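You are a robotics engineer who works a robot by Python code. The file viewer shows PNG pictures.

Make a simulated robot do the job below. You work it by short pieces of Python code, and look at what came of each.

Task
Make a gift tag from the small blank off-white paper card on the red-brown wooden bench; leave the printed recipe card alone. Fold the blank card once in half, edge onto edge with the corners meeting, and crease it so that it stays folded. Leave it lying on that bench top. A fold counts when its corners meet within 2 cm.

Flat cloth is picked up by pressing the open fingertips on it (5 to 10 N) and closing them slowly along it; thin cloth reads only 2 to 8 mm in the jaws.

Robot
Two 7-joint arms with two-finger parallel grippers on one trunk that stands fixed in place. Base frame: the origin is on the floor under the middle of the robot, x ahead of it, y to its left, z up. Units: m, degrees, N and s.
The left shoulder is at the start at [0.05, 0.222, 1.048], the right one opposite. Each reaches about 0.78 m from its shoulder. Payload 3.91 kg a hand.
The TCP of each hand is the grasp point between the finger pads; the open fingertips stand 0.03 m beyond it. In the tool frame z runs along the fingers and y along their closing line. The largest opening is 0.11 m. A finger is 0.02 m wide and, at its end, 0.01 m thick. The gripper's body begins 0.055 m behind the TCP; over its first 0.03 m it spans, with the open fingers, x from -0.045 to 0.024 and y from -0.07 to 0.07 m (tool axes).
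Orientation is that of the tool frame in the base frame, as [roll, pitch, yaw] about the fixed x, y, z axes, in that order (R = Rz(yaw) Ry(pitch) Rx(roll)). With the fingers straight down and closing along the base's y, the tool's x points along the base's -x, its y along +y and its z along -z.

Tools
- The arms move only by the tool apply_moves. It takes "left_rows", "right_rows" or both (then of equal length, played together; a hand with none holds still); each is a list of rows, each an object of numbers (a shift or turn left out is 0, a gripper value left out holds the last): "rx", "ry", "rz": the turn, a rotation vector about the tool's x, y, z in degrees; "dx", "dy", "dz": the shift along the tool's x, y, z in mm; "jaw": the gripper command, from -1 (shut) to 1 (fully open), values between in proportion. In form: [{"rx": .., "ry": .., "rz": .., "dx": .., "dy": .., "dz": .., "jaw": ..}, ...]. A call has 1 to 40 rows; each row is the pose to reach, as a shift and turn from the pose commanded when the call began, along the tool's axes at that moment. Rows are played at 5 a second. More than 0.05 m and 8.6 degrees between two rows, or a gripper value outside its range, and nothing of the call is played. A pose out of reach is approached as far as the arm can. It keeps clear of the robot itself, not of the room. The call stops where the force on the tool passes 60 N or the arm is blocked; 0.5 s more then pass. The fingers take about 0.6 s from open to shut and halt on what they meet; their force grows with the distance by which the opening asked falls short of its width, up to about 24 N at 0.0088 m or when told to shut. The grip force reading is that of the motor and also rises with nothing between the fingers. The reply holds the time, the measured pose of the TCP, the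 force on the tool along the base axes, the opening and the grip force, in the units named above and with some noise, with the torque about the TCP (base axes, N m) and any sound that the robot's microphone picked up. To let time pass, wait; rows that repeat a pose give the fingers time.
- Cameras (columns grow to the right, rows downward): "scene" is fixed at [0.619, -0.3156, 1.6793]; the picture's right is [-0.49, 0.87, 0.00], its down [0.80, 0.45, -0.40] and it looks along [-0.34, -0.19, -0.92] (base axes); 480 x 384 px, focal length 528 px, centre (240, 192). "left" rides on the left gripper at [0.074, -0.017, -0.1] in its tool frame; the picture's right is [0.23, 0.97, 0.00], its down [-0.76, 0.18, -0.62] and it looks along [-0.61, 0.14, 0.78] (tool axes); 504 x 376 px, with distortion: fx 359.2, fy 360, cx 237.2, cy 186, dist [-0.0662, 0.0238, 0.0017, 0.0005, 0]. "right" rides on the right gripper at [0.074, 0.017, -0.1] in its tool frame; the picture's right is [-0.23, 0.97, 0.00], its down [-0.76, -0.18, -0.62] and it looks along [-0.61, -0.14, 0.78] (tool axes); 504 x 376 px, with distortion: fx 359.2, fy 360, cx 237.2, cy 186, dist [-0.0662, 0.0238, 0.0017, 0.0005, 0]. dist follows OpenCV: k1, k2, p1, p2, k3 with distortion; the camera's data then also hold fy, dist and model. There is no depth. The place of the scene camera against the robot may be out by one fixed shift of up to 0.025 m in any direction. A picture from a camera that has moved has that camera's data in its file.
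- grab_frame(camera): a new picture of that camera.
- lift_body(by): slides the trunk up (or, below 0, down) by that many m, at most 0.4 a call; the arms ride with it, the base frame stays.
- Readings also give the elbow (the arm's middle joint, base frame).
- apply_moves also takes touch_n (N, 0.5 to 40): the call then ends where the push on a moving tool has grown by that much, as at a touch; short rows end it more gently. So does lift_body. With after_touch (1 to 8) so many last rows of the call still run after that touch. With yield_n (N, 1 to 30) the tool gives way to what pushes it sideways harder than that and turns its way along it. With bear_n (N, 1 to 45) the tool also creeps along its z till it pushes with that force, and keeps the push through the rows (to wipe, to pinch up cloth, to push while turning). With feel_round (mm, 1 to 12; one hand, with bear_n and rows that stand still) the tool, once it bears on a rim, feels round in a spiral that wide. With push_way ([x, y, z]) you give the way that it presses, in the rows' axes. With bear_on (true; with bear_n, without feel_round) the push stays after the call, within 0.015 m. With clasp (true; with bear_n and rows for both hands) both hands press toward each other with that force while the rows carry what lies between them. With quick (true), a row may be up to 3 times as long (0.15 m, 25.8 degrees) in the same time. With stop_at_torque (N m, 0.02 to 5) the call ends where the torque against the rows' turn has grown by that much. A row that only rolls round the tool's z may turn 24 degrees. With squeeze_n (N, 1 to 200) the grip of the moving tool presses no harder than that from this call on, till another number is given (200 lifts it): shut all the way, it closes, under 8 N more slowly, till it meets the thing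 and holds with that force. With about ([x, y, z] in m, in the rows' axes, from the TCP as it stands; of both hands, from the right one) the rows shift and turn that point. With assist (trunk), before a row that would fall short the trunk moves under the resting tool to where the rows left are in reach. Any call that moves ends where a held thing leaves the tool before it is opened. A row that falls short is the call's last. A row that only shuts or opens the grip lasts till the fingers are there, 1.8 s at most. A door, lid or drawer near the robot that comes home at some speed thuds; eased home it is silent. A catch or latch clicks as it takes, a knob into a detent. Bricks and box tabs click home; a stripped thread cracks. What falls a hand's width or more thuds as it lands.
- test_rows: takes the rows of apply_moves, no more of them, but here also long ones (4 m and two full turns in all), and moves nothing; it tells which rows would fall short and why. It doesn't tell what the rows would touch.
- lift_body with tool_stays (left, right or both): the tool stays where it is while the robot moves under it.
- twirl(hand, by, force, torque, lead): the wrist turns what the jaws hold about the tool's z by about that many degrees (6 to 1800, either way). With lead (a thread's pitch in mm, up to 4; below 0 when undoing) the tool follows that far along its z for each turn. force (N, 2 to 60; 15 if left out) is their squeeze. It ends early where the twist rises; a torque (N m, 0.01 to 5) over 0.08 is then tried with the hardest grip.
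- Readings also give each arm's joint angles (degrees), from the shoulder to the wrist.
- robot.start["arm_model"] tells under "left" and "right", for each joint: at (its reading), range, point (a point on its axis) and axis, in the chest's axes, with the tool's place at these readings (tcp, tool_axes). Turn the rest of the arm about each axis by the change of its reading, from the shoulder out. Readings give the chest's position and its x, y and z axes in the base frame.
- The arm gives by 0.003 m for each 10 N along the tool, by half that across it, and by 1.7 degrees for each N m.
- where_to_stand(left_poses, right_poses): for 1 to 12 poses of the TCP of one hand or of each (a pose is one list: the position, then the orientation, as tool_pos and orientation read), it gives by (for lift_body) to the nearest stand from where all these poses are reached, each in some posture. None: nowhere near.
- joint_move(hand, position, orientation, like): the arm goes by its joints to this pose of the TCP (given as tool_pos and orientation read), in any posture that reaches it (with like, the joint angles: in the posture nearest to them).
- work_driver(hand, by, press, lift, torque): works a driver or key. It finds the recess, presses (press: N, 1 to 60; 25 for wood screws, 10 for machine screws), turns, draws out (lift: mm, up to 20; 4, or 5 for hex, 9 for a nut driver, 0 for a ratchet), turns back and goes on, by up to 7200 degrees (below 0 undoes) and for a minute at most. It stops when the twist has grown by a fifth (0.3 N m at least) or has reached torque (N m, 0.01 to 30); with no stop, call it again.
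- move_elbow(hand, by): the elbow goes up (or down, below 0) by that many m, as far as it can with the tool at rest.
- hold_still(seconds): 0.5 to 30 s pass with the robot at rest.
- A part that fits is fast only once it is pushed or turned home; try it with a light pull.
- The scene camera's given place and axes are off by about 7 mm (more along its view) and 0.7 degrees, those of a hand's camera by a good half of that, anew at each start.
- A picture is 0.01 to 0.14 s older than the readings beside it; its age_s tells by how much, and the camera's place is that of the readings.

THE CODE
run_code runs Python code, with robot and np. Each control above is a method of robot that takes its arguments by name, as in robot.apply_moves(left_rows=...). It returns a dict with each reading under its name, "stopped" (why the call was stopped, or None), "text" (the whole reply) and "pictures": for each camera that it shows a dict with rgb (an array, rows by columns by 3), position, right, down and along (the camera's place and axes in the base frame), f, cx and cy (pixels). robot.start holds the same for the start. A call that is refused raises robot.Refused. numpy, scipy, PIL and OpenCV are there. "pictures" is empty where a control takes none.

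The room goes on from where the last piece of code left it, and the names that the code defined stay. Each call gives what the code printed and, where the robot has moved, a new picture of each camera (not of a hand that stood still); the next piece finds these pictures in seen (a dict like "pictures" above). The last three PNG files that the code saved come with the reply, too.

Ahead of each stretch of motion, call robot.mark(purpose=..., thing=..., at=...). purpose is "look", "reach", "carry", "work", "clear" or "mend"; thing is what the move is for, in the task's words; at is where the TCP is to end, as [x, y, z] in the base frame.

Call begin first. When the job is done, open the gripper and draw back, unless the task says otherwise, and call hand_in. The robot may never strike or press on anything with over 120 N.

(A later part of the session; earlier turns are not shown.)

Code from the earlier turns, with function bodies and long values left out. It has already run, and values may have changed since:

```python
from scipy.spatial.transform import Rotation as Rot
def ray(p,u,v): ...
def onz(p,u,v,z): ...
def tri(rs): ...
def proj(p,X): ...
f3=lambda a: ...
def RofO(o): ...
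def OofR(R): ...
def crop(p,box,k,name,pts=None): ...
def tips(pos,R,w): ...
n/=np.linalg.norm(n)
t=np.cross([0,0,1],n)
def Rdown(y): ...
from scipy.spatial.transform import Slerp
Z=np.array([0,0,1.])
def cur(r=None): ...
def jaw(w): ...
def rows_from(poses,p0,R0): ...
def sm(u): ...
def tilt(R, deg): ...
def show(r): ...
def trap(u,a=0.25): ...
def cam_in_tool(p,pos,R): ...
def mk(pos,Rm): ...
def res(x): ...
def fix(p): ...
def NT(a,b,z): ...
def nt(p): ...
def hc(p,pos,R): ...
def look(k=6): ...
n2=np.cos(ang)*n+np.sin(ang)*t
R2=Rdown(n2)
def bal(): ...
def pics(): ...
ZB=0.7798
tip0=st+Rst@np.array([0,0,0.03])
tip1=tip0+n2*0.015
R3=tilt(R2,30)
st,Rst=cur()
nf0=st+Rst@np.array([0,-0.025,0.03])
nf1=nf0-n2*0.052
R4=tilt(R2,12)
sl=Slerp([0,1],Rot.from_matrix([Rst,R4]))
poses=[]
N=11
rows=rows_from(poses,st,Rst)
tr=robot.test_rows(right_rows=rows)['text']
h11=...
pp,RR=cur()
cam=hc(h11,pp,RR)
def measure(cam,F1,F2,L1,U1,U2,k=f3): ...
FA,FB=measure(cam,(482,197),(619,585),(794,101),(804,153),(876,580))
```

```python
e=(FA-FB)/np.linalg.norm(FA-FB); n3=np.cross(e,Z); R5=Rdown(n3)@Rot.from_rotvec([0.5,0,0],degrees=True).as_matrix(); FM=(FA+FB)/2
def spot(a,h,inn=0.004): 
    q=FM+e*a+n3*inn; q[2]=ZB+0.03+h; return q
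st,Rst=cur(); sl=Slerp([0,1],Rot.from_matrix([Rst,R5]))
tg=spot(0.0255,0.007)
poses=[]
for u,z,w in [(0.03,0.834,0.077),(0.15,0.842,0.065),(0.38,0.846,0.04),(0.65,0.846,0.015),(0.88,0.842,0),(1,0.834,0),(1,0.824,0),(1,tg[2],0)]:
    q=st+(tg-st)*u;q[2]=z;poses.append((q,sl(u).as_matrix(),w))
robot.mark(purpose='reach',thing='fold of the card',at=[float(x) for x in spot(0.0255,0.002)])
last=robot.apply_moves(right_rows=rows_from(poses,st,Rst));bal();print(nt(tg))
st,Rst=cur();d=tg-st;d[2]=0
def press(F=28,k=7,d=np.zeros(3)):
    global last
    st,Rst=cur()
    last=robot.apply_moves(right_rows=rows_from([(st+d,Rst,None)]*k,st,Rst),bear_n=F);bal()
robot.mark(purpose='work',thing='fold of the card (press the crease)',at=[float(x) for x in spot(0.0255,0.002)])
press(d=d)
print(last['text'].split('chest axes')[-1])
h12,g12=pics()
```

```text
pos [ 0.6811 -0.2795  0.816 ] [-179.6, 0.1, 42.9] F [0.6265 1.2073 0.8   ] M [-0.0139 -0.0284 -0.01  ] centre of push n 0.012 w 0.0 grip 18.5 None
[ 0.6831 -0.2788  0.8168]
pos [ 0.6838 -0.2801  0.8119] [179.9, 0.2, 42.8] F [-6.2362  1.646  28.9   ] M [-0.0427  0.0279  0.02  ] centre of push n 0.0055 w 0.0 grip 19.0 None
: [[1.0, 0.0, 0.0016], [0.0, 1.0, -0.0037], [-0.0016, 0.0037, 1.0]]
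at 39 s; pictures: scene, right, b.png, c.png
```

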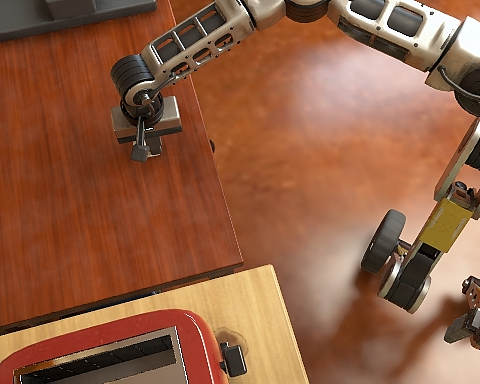

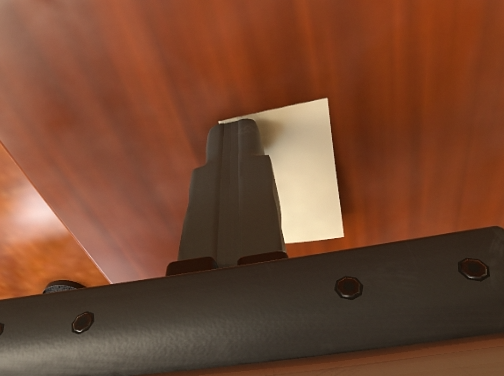

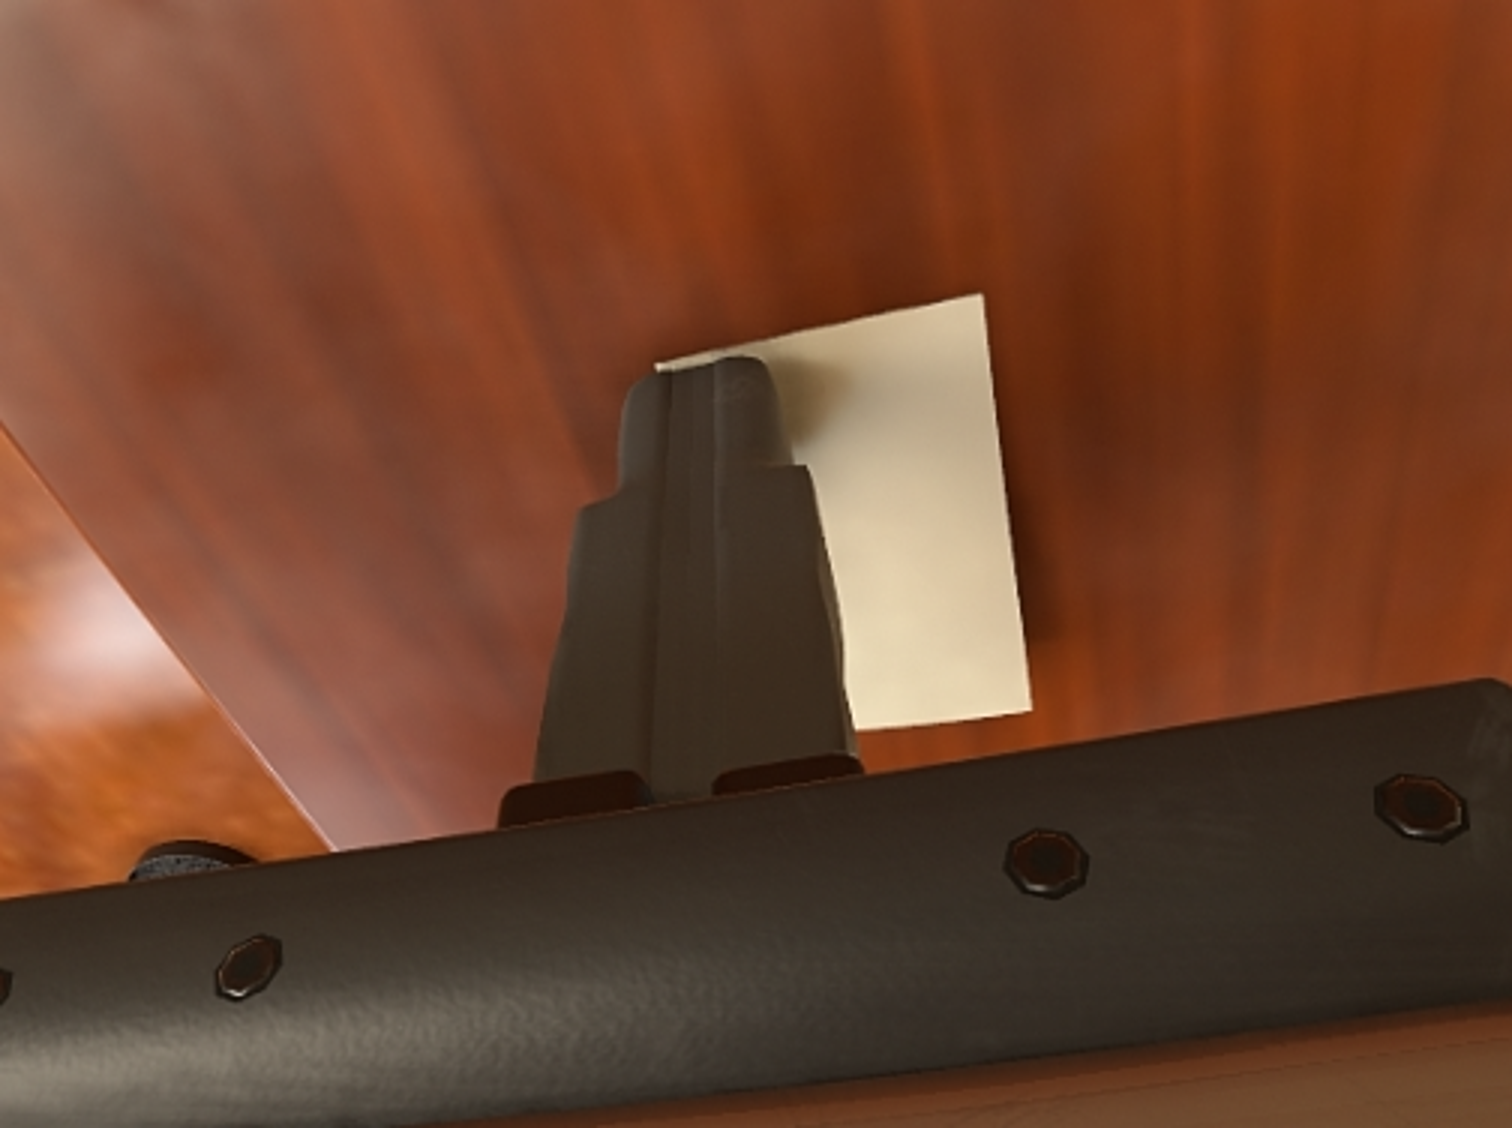

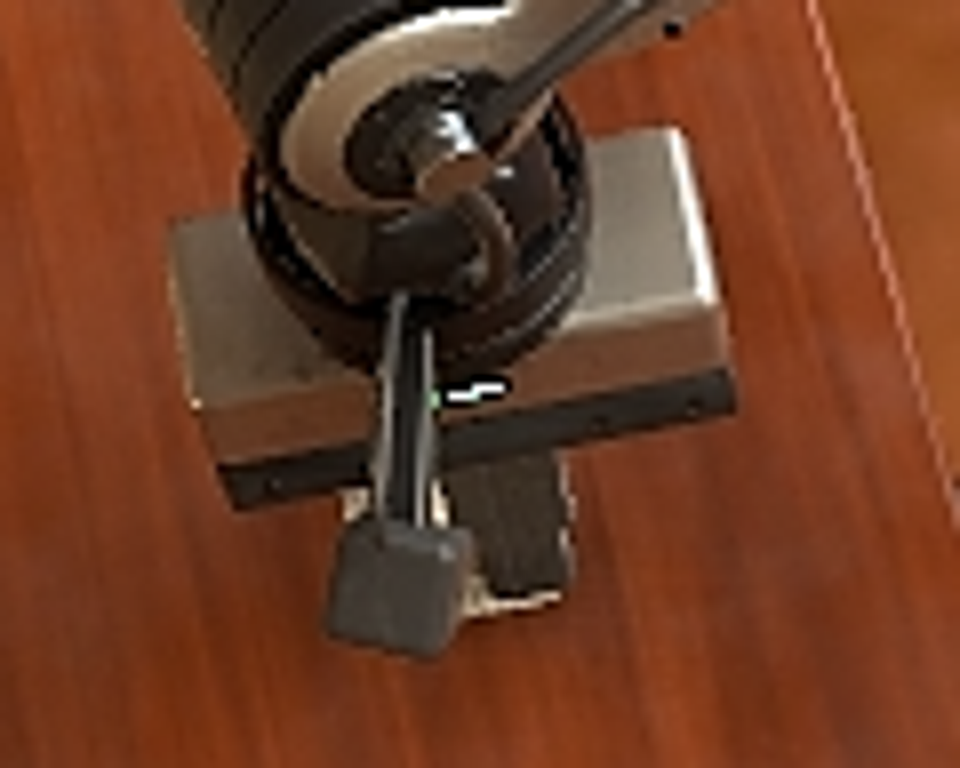

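```python
def hop(a,lift=0.020,inn=0.003):
    global last
    st,Rst=cur(); tg=spot(a,0.002,inn); d=tg-st; d[2]=0
    robot.mark(purpose='work',thing='fold of the card (press the crease)',at=[float(x) for x in tg])
    poses=[(st+d*u+Z*lift*h,Rst,None) for u,h in [(0,0.55),(0.1,0.95),(0.7,1.05),(1,1)]]
    last=robot.apply_moves(right_rows=rows_from(poses,st,Rst));bal()
    st,Rst=cur();d=tg-st;d[2]=0
    return d
d=hop(0.0085)
h13,_=look(1);c13=hc(h13,*cur());crop(h13,(0,0,504,376),3,'a.png')
press(d=d,k=7)
h14,g14=pics()
```

```text
pos [ 0.6826 -0.2951  0.814 ] [-179.5, 0.1, 42.8] F [ 0.7888 -1.3371  1.4   ] M [-0.007  -0.0071  0.02  ] centre of push n -0.0118 w 0.0 grip 18.8 None
pos [ 0.6822 -0.295   0.8095] [179.6, 0.0, 42.8] F [-4.7612  2.8602 28.7   ] M [ 0.0143 -0.014   0.01  ] centre of push n 0.0055 w 0.0 grip 19.0 None
at 41 s; pictures: scene, right, a.png, b.png, c.png
```

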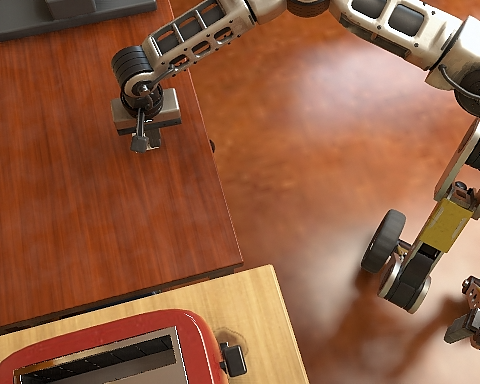

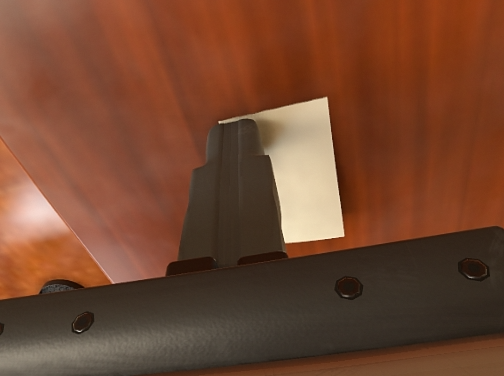

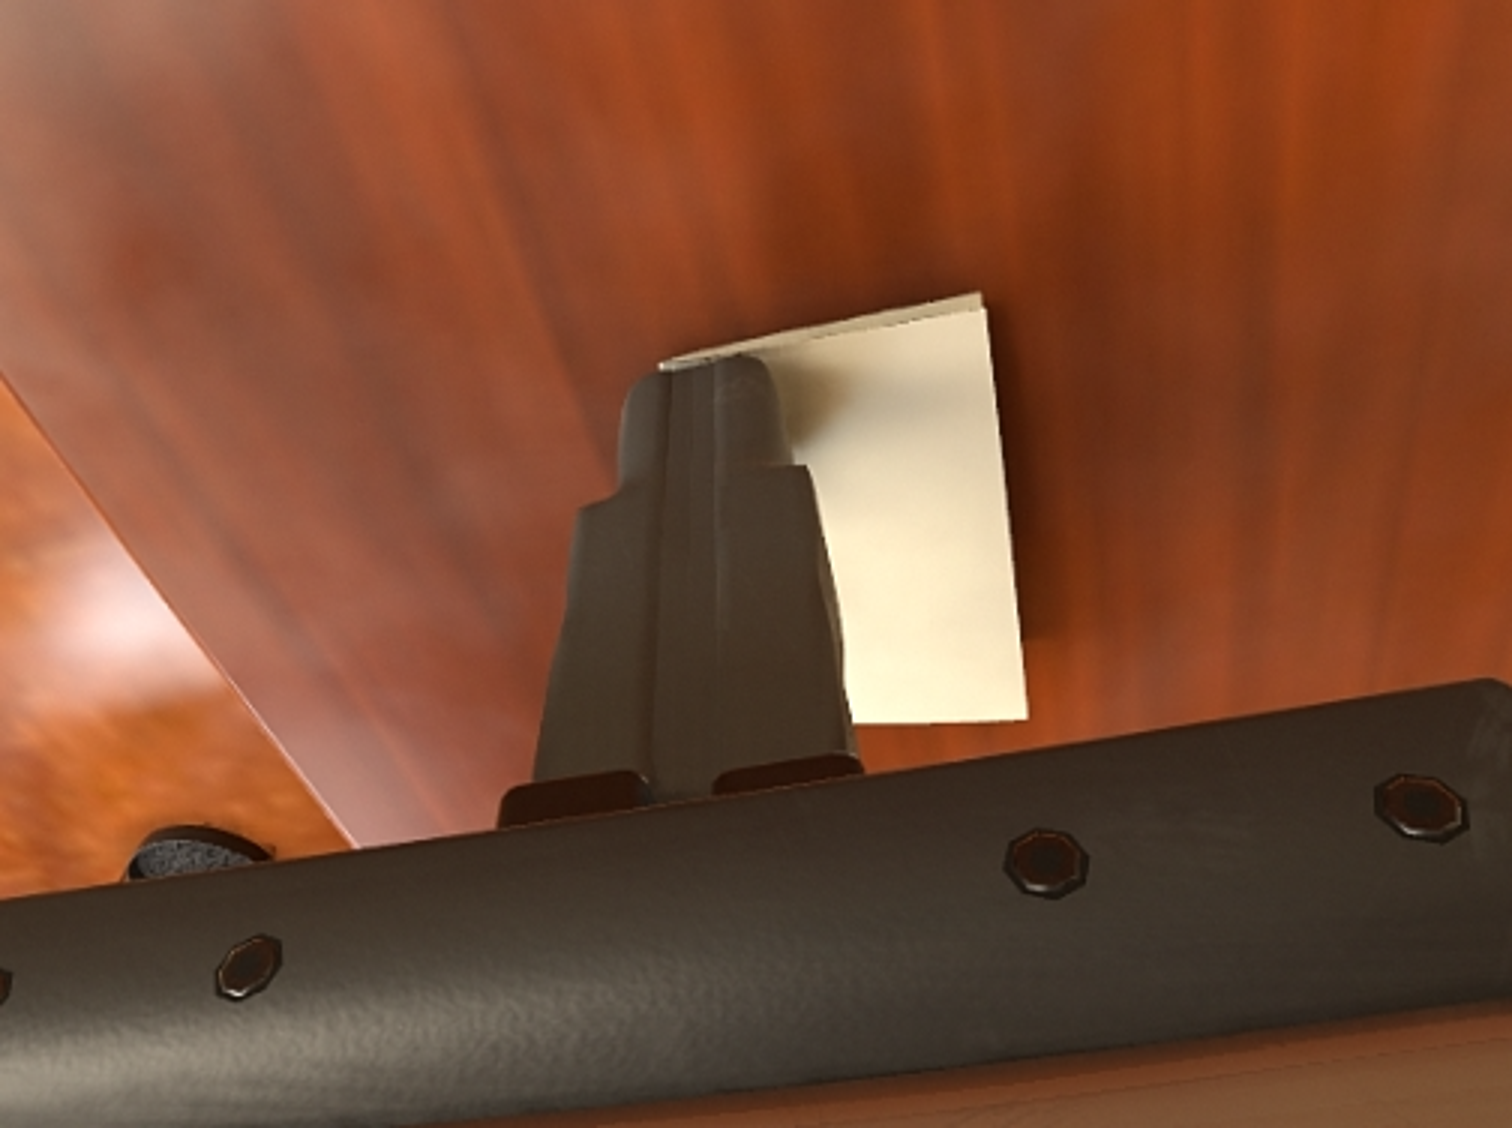

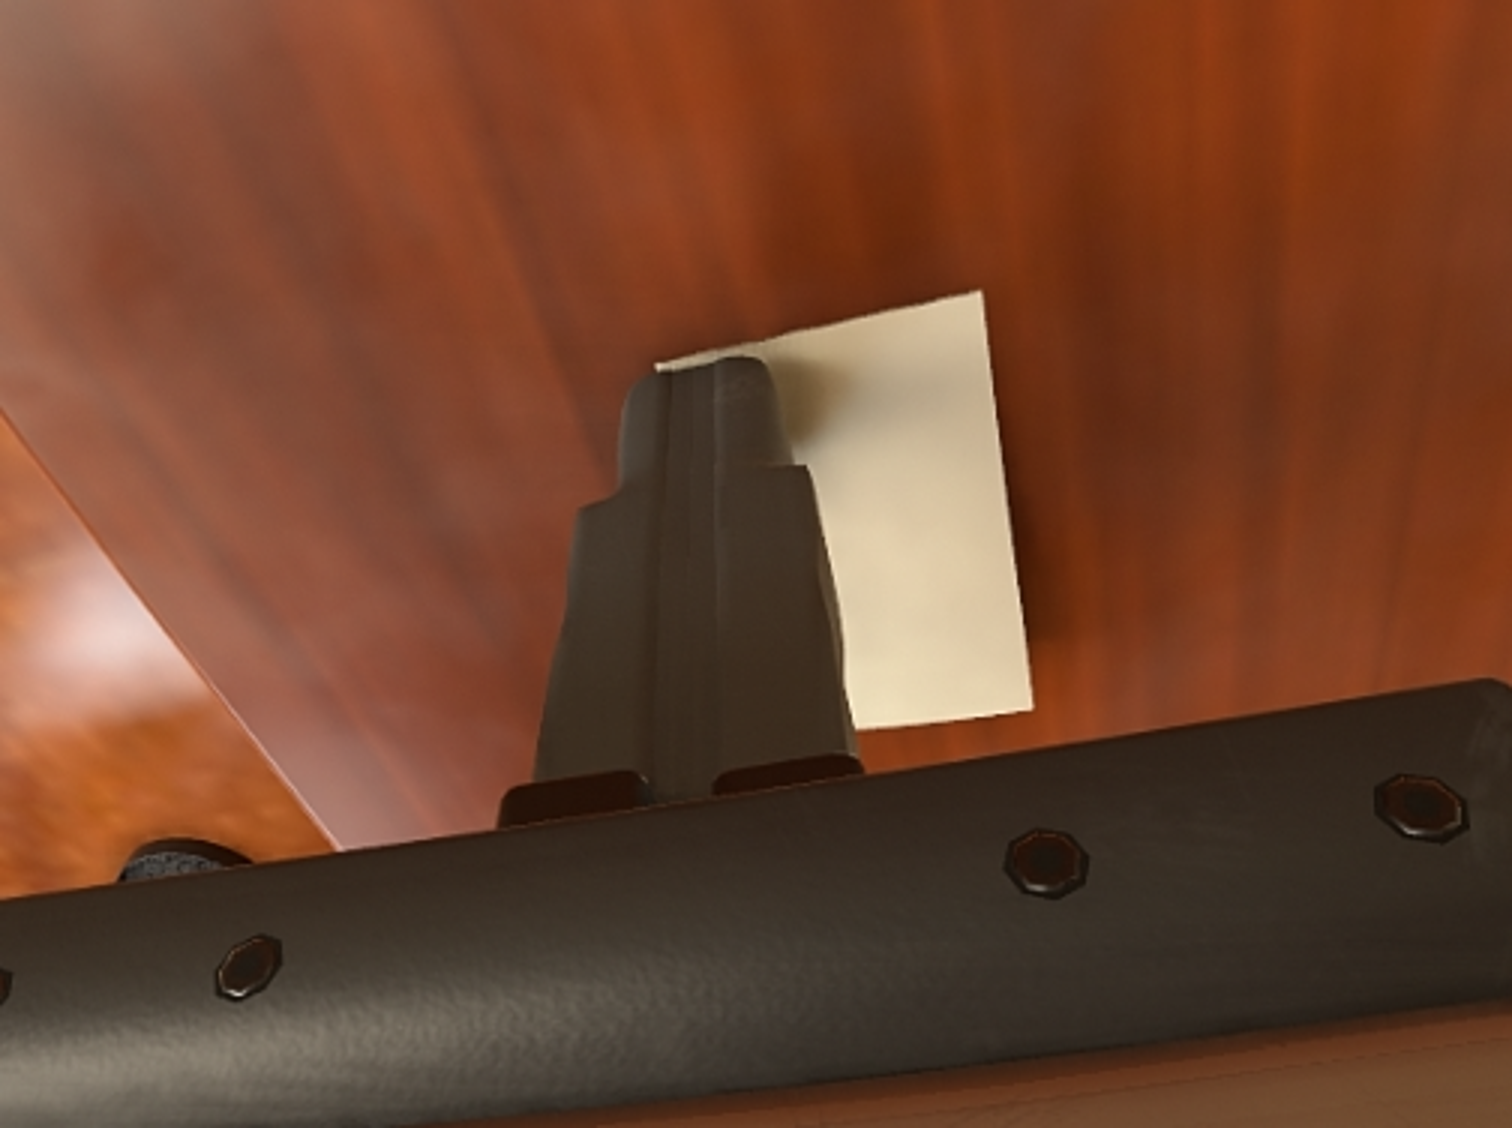

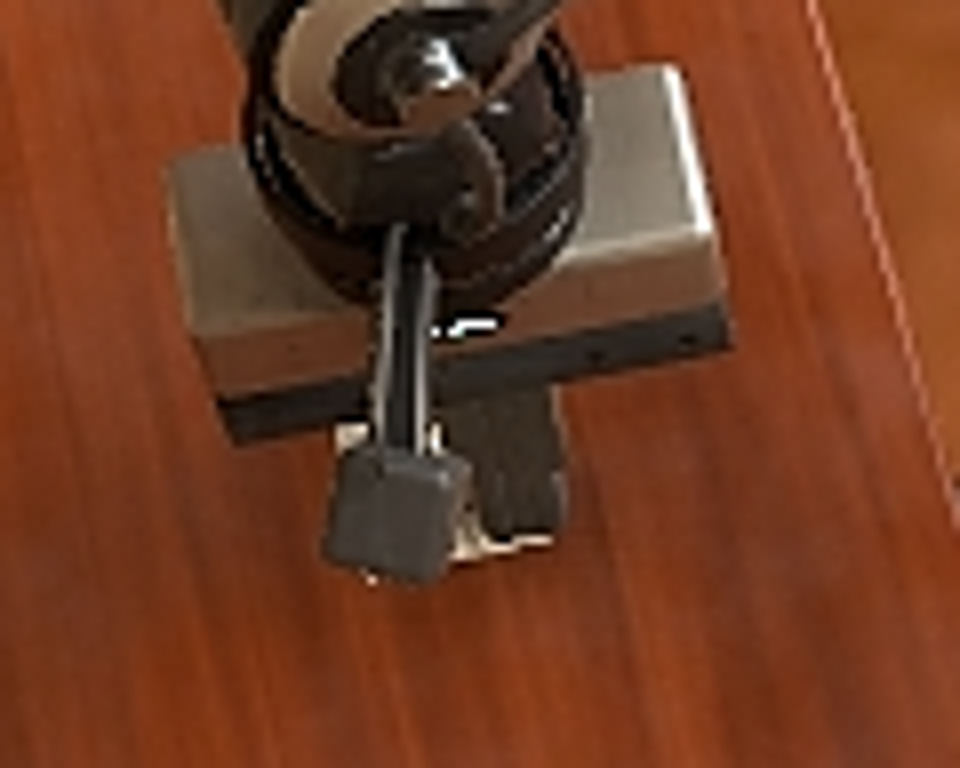

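```python
FM=FM+t*(-0.0149)+n*(-0.0012)
def hop(a,lift=0.032,inn=0.003,purpose='work'):
    global last
    st,Rst=cur(); tg=spot(a,0.002,inn); d=tg-st; d[2]=0
    robot.mark(purpose=purpose,thing='fold of the card (press the crease)',at=[float(x) for x in tg])
    poses=[(st+d*u+Z*lift*h,Rst,None) for u,h in [(0,0.5),(0,0.9),(0.1,1.03),(0.65,1.05),(1,1)]]
    last=robot.apply_moves(right_rows=rows_from(poses,st,Rst));bal()
    st,Rst=cur();d=tg-st;d[2]=0
    return d
d=hop(0.0085)
h15,g15=pics()
```

```text
pos [ 0.6802 -0.311   0.8279] [-179.5, 0.2, 43.0] F [-0.7784  0.0643 -0.8   ] M [-0.0139 -0.0284  0.04  ] centre of push n 0.1035 w 0.0 grip 19.0 None
at 43 s; pictures: scene, right, b.png, c.png
```

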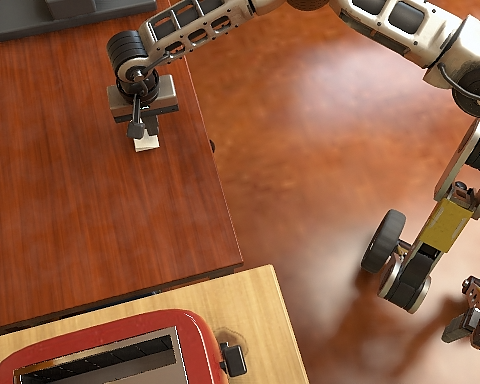

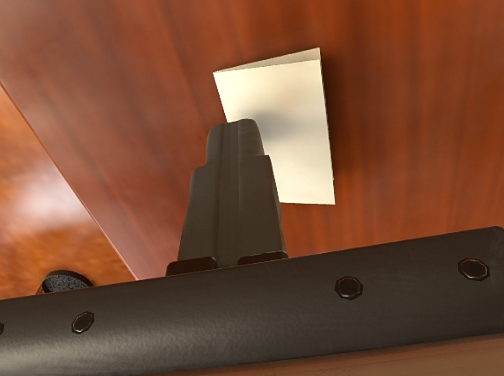

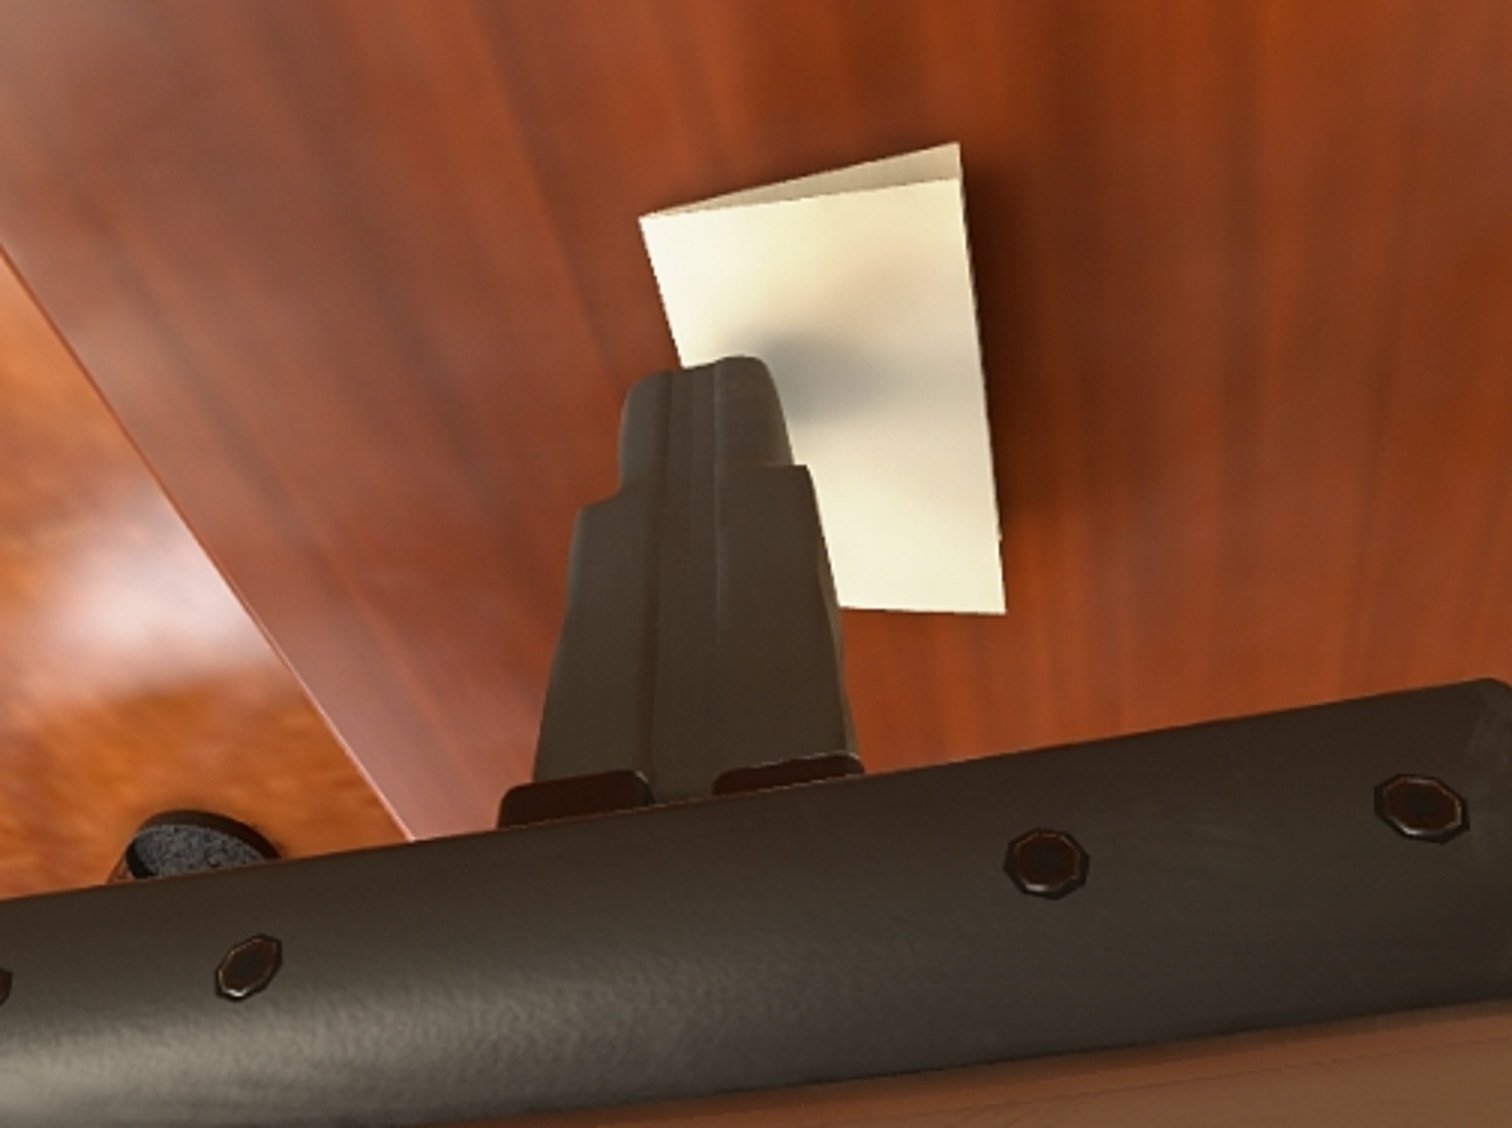

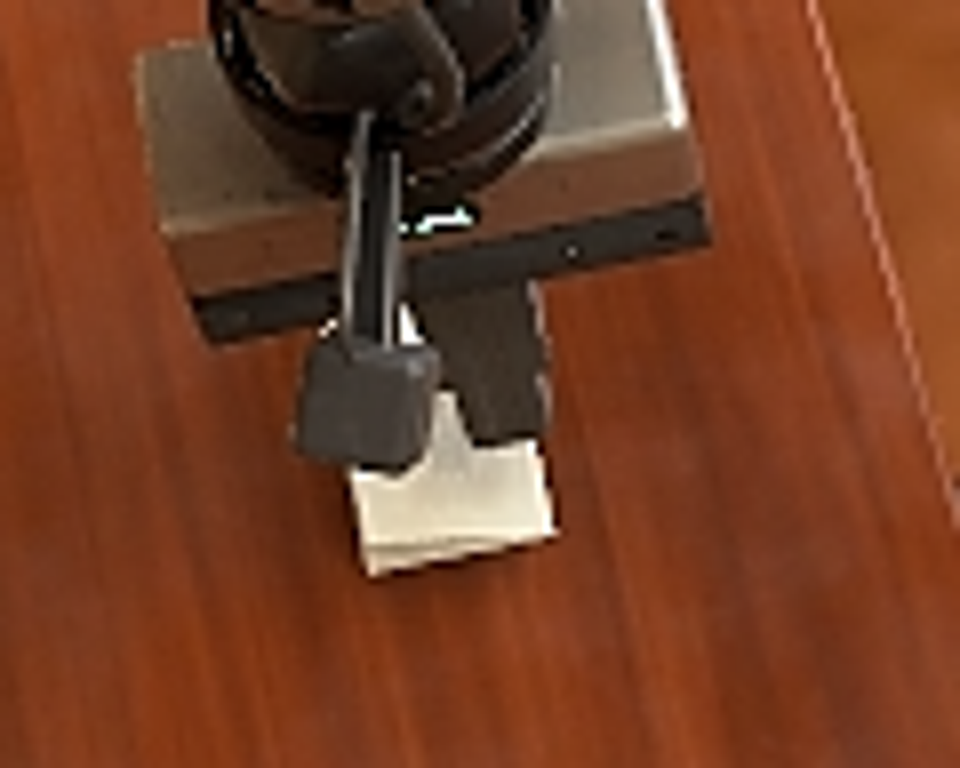

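```python
def meas2(cam,F1,L1,U1,U2,k=f3):
    A=onz(cam,k(F1[0]),k(F1[1]),ZB+0.0015);L=onz(cam,k(L1[0]),k(L1[1]),ZB+0.0008)
    m=L-A;m[2]=0;m/=np.linalg.norm(m);e=np.cross(Z,m)
    for U,ref in((U1,L),(U2,L-e*0.069)):
        o,d=ray(cam,k(U[0]),k(U[1]));x=o+d*((ref-o)@e)/(d@e);print('upper',nt(x),'gap',np.linalg.norm(x-ref))
    print(nt(A),nt(L),nt(e));return A
A=meas2(hc(h15,*cur()),(639,217),(960,142),(958,178),(1005,613));print(nt(FM+e*0.0345))
def press2(F=28,k=6,d=np.zeros(3)):
    global last
    st,Rst=cur(); dn=max(0,st[2]-(ZB+0.03+0.005))
    last=robot.apply_moves(right_rows=rows_from([(st+d-Z*dn*u,Rst,None) for u in (0.55,1)],st,Rst))
    last=robot.apply_moves(right_rows=[dict(dz=0.0)]*k,bear_n=F);bal()
press2(d=d)
d=hop(-0.0085,0.030)
h16,_=look(1);c16=hc(h16,*cur());crop(h16,(0,0,504,376),3,'a.png')
press2(d=d)
d=hop(-0.0255,0.030)
h17,_=look(1);c17=hc(h17,*cur());crop(h17,(0,0,504,376),3,'a2.png')
press2(d=d)
h18,_=look(1);crop(h18,(0,0,504,376),3,'b.png')
```

```text
upper [ 0.718  -0.2862  0.793 ] gap 0.0126236607184379
upper [ 0.7167 -0.3552  0.7982] gap 0.01775856341422474
[ 0.6761 -0.2856  0.7813] [ 0.7203 -0.2863  0.7806] [0.0146 0.9999 0.    ]
[ 0.6782 -0.2846  0.7818]
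pos [ 0.681  -0.3099  0.8123] [179.7, 0.1, 42.7] F [-5.3176  1.7243 28.    ] M [ 0.0568 -0.0278 -0.01  ] centre of push n 0.0067 w 0.0 grip 18.7 None
pos [ 0.6796 -0.3289  0.8225] [-179.5, 0.1, 43.0] F [-0.0046  0.5657  0.    ] M [ 0.0352  0.0215 -0.03  ] centre of push n -0.0427 w 0.0 grip 19.1 None
pos [ 0.68   -0.3283  0.8116] [179.9, 0.0, 42.8] F [-6.5927  1.9967 28.6   ] M [0.0561 0.057  0.02  ] centre of push n 0.0049 w 0.0 grip 18.8 None
pos [ 0.679  -0.3425  0.8244] [-179.5, 0.1, 43.0] F [-0.4944 -0.0748  0.3   ] M [-0.0003  0.0424 -0.01  ] centre of push n -0.0552 w 0.0 grip 19.0 None
pos [ 0.6815 -0.3459  0.8119] [179.6, 0.0, 42.7] F [-3.3378  1.7405 28.3   ] M [ 0.0638 -0.0207  0.05  ] centre of push n 0.0043 w 0.0 grip 18.8 None
at 52 s; pictures: scene, right, a.png, a2.png, b.png
```

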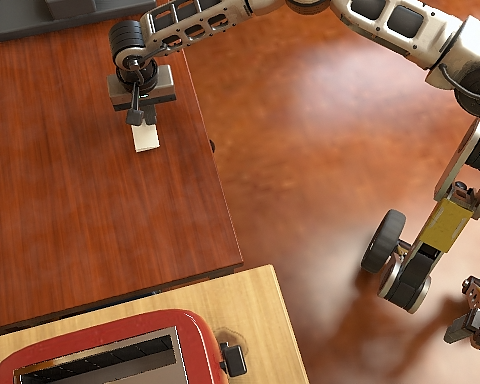

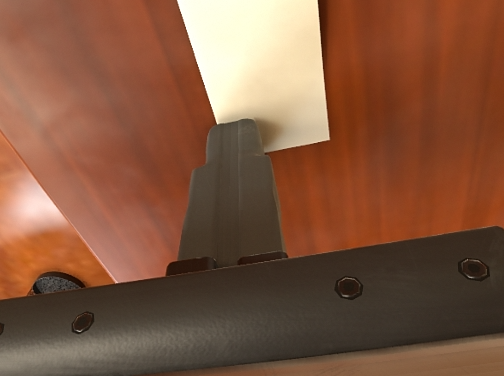

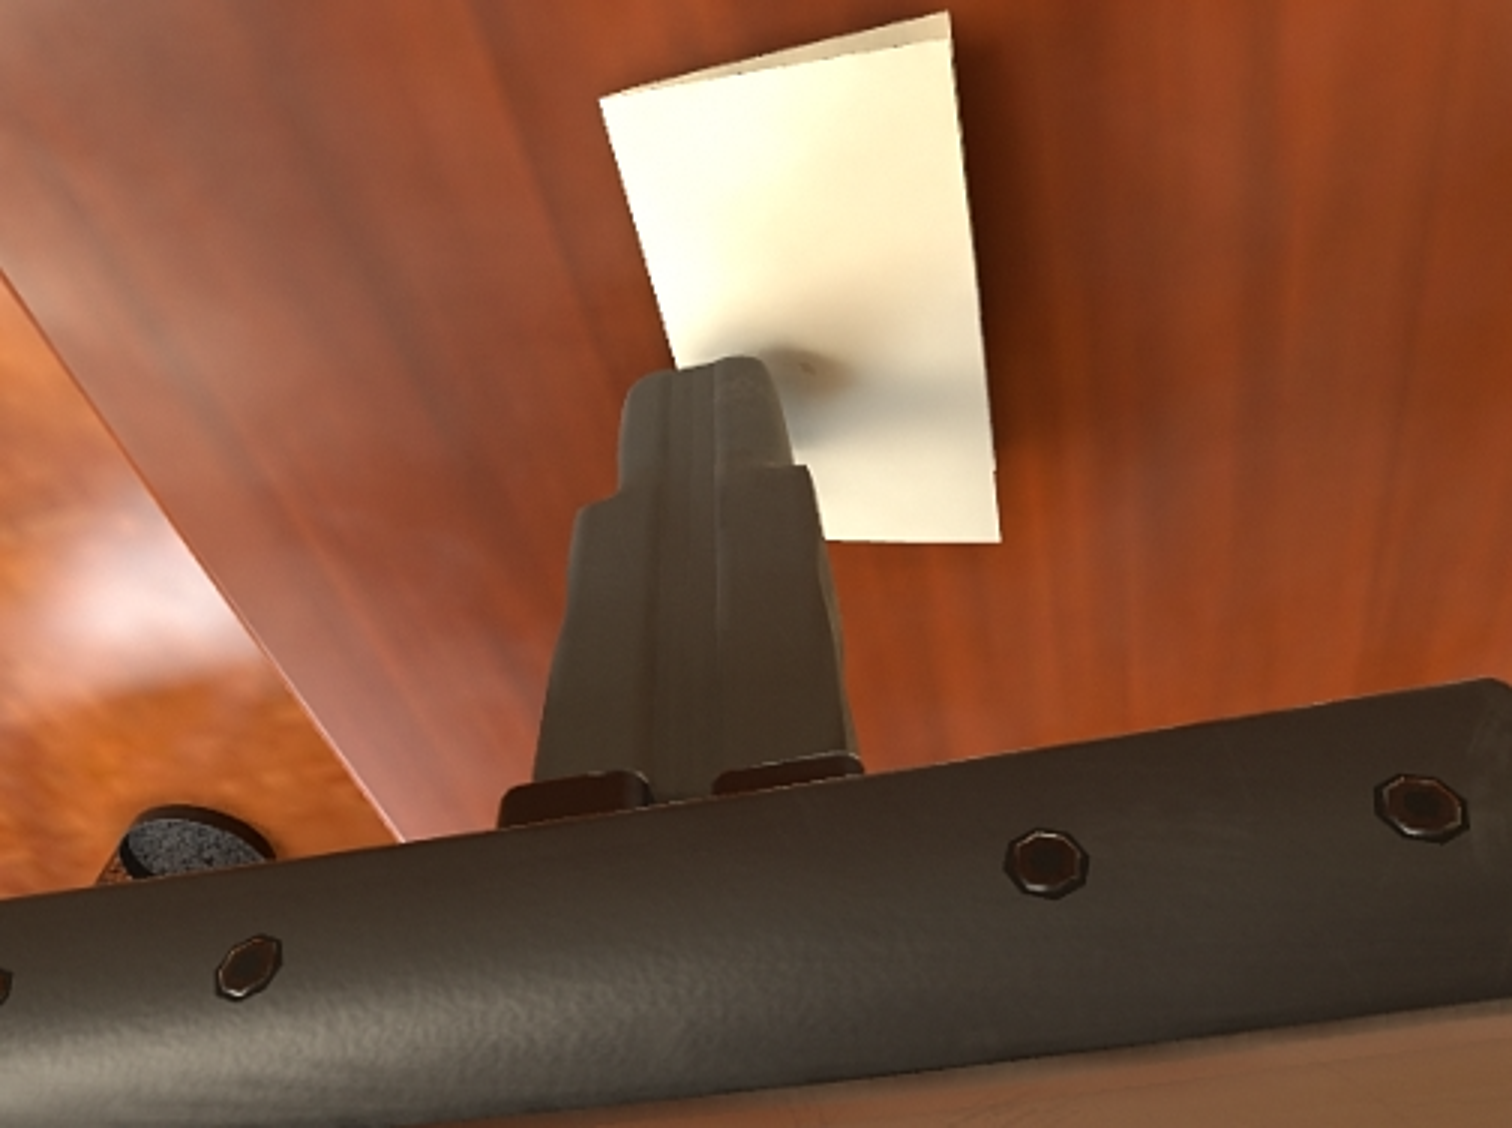

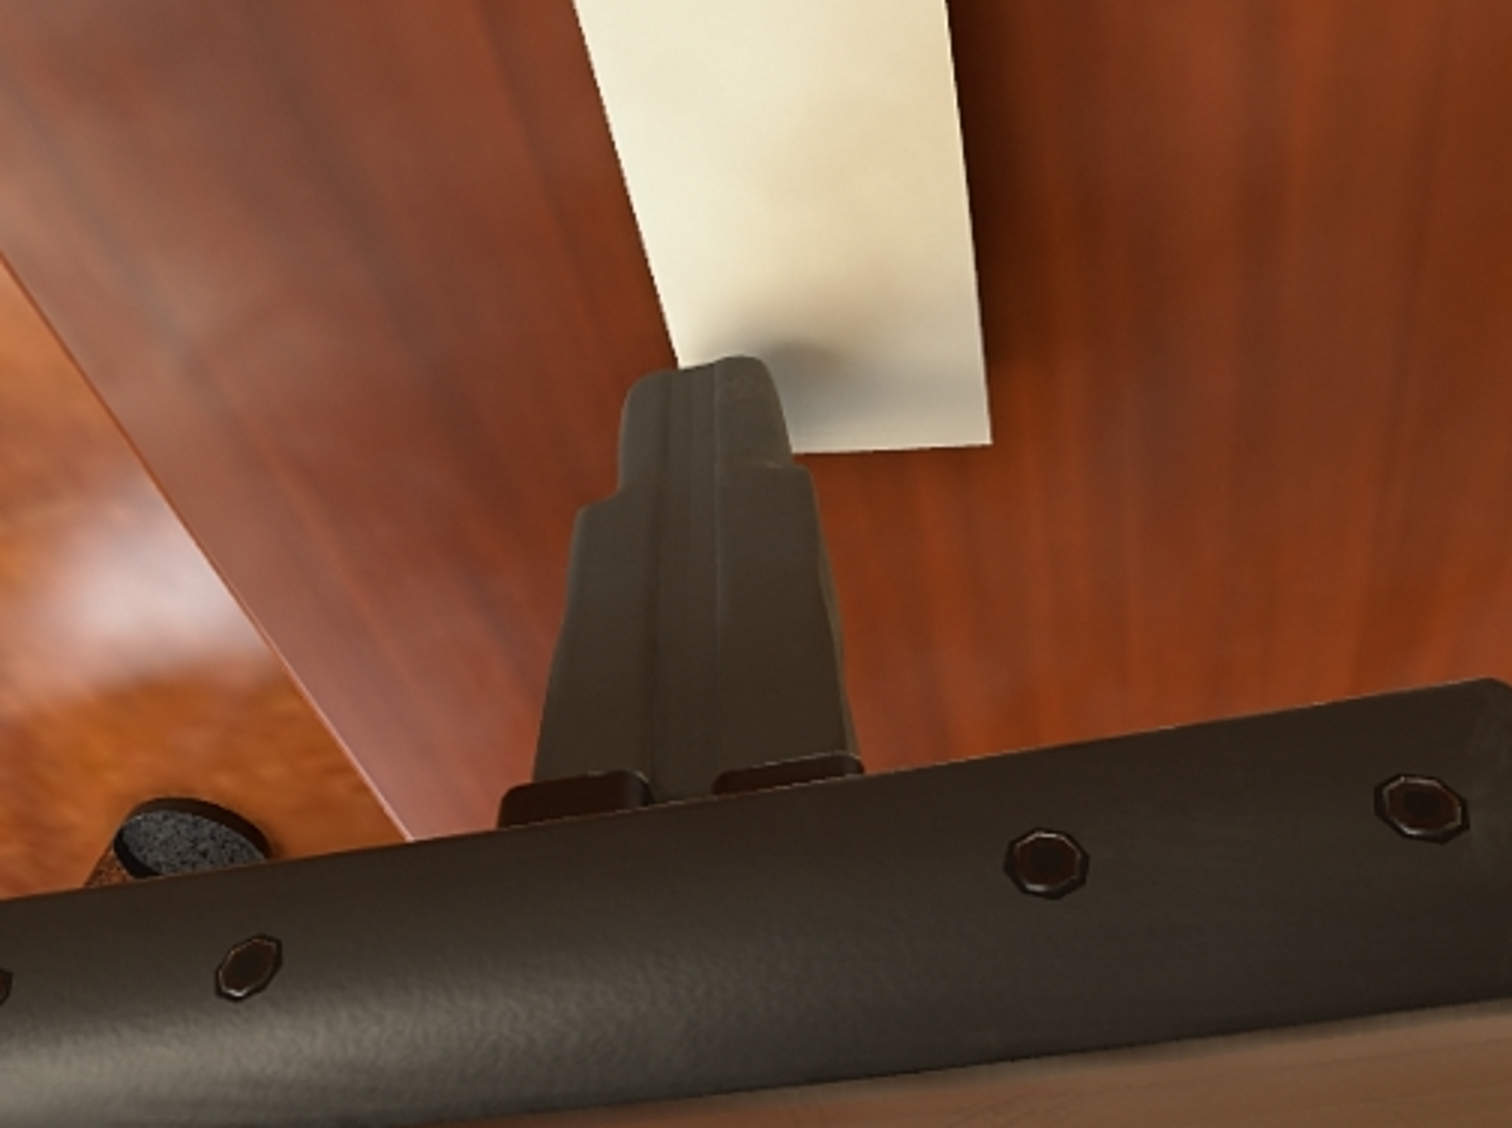

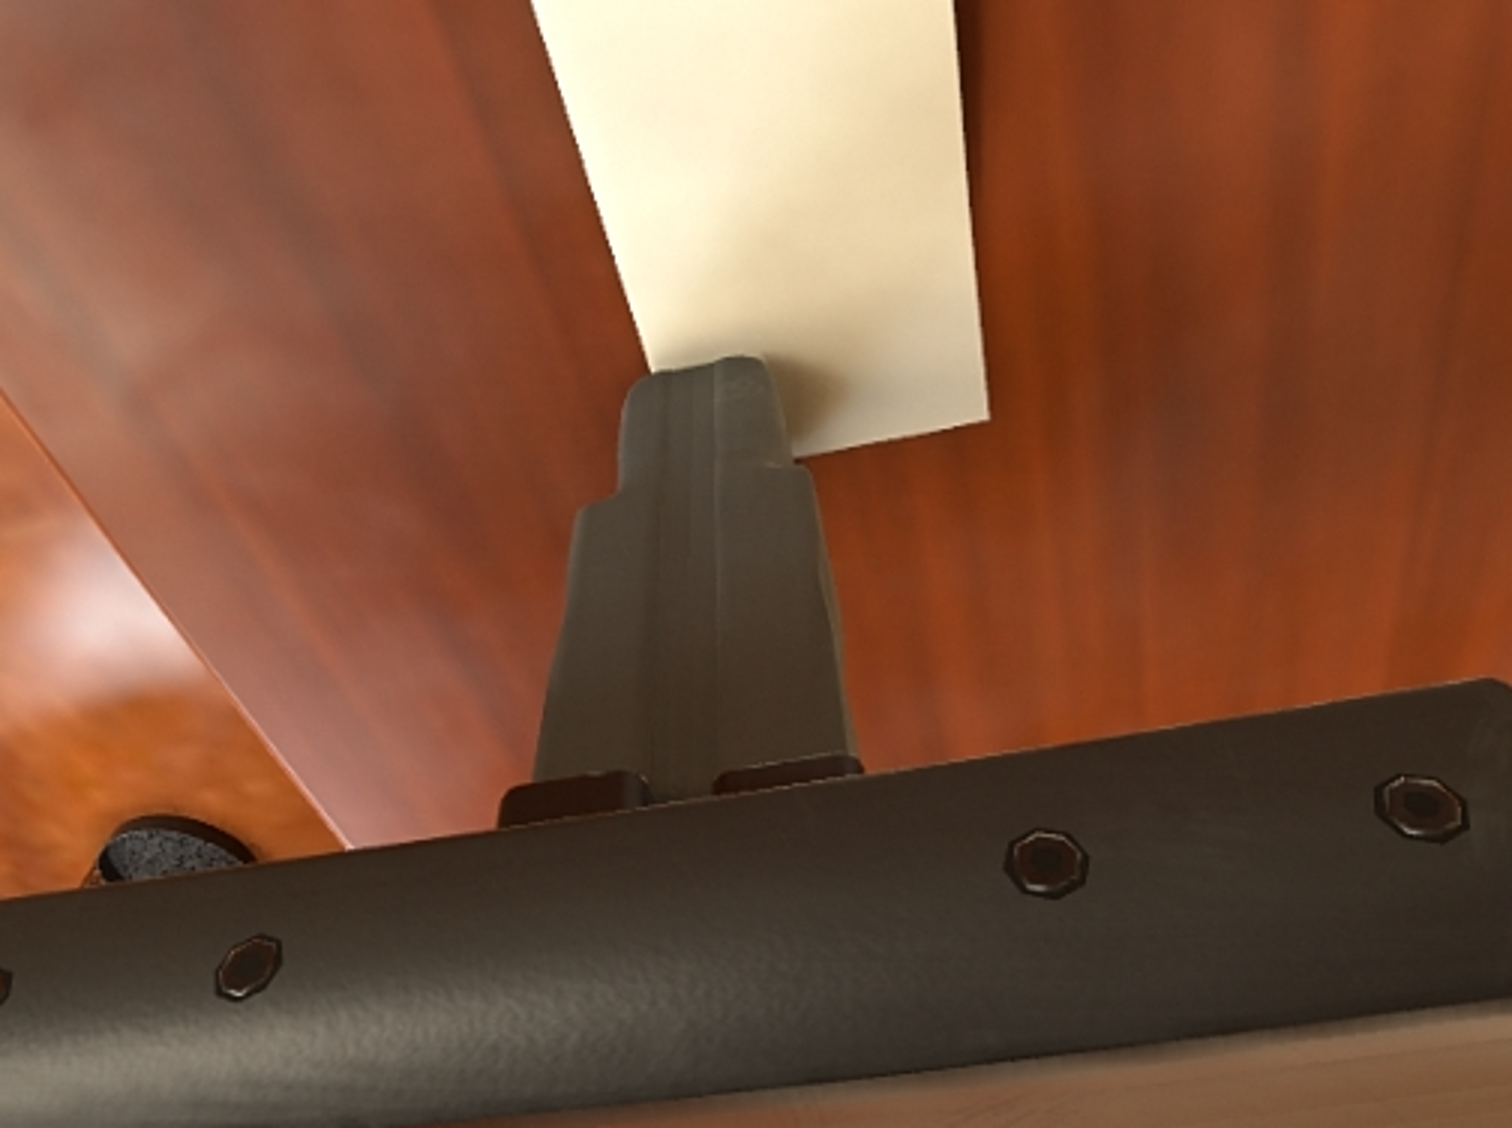

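```python
st,Rst=cur()
tg=NT(0.6815,-0.268,0.868)
d=tg-st;d[2]=0
poses=[(st+d*u+Z*h,Rst,w) for u,h,w in [(0,0.014,0),(0,0.028,0),(0.04,0.042,0),(0.18,0.054,0.025),(0.42,0.063,0.055),(0.7,0.069,0.085),(0.91,0.072,0.11),(1,0.073,0.11)]]
robot.mark(purpose='clear',thing='folded card',at=[float(x) for x in tg])
last=robot.apply_moves(right_rows=rows_from(poses,st,Rst));bal()
print(last['text'].split('chest axes')[-1])
h19,g19=pics()
```

```text
pos [ 0.6808 -0.2671  0.8687] [-179.6, 0.4, 42.9] F [0.7059 0.1472 0.4   ] M [-0.0139 -0.0284  0.01  ] centre of push n 0.0144 w 0.1096 grip 0.0 None
: [[1.0, 0.0, 0.0], [0.0, 1.0, 0.0], [0.0, 0.0, 1.0]]
at 54 s; pictures: scene, right, b.png, c.png
```

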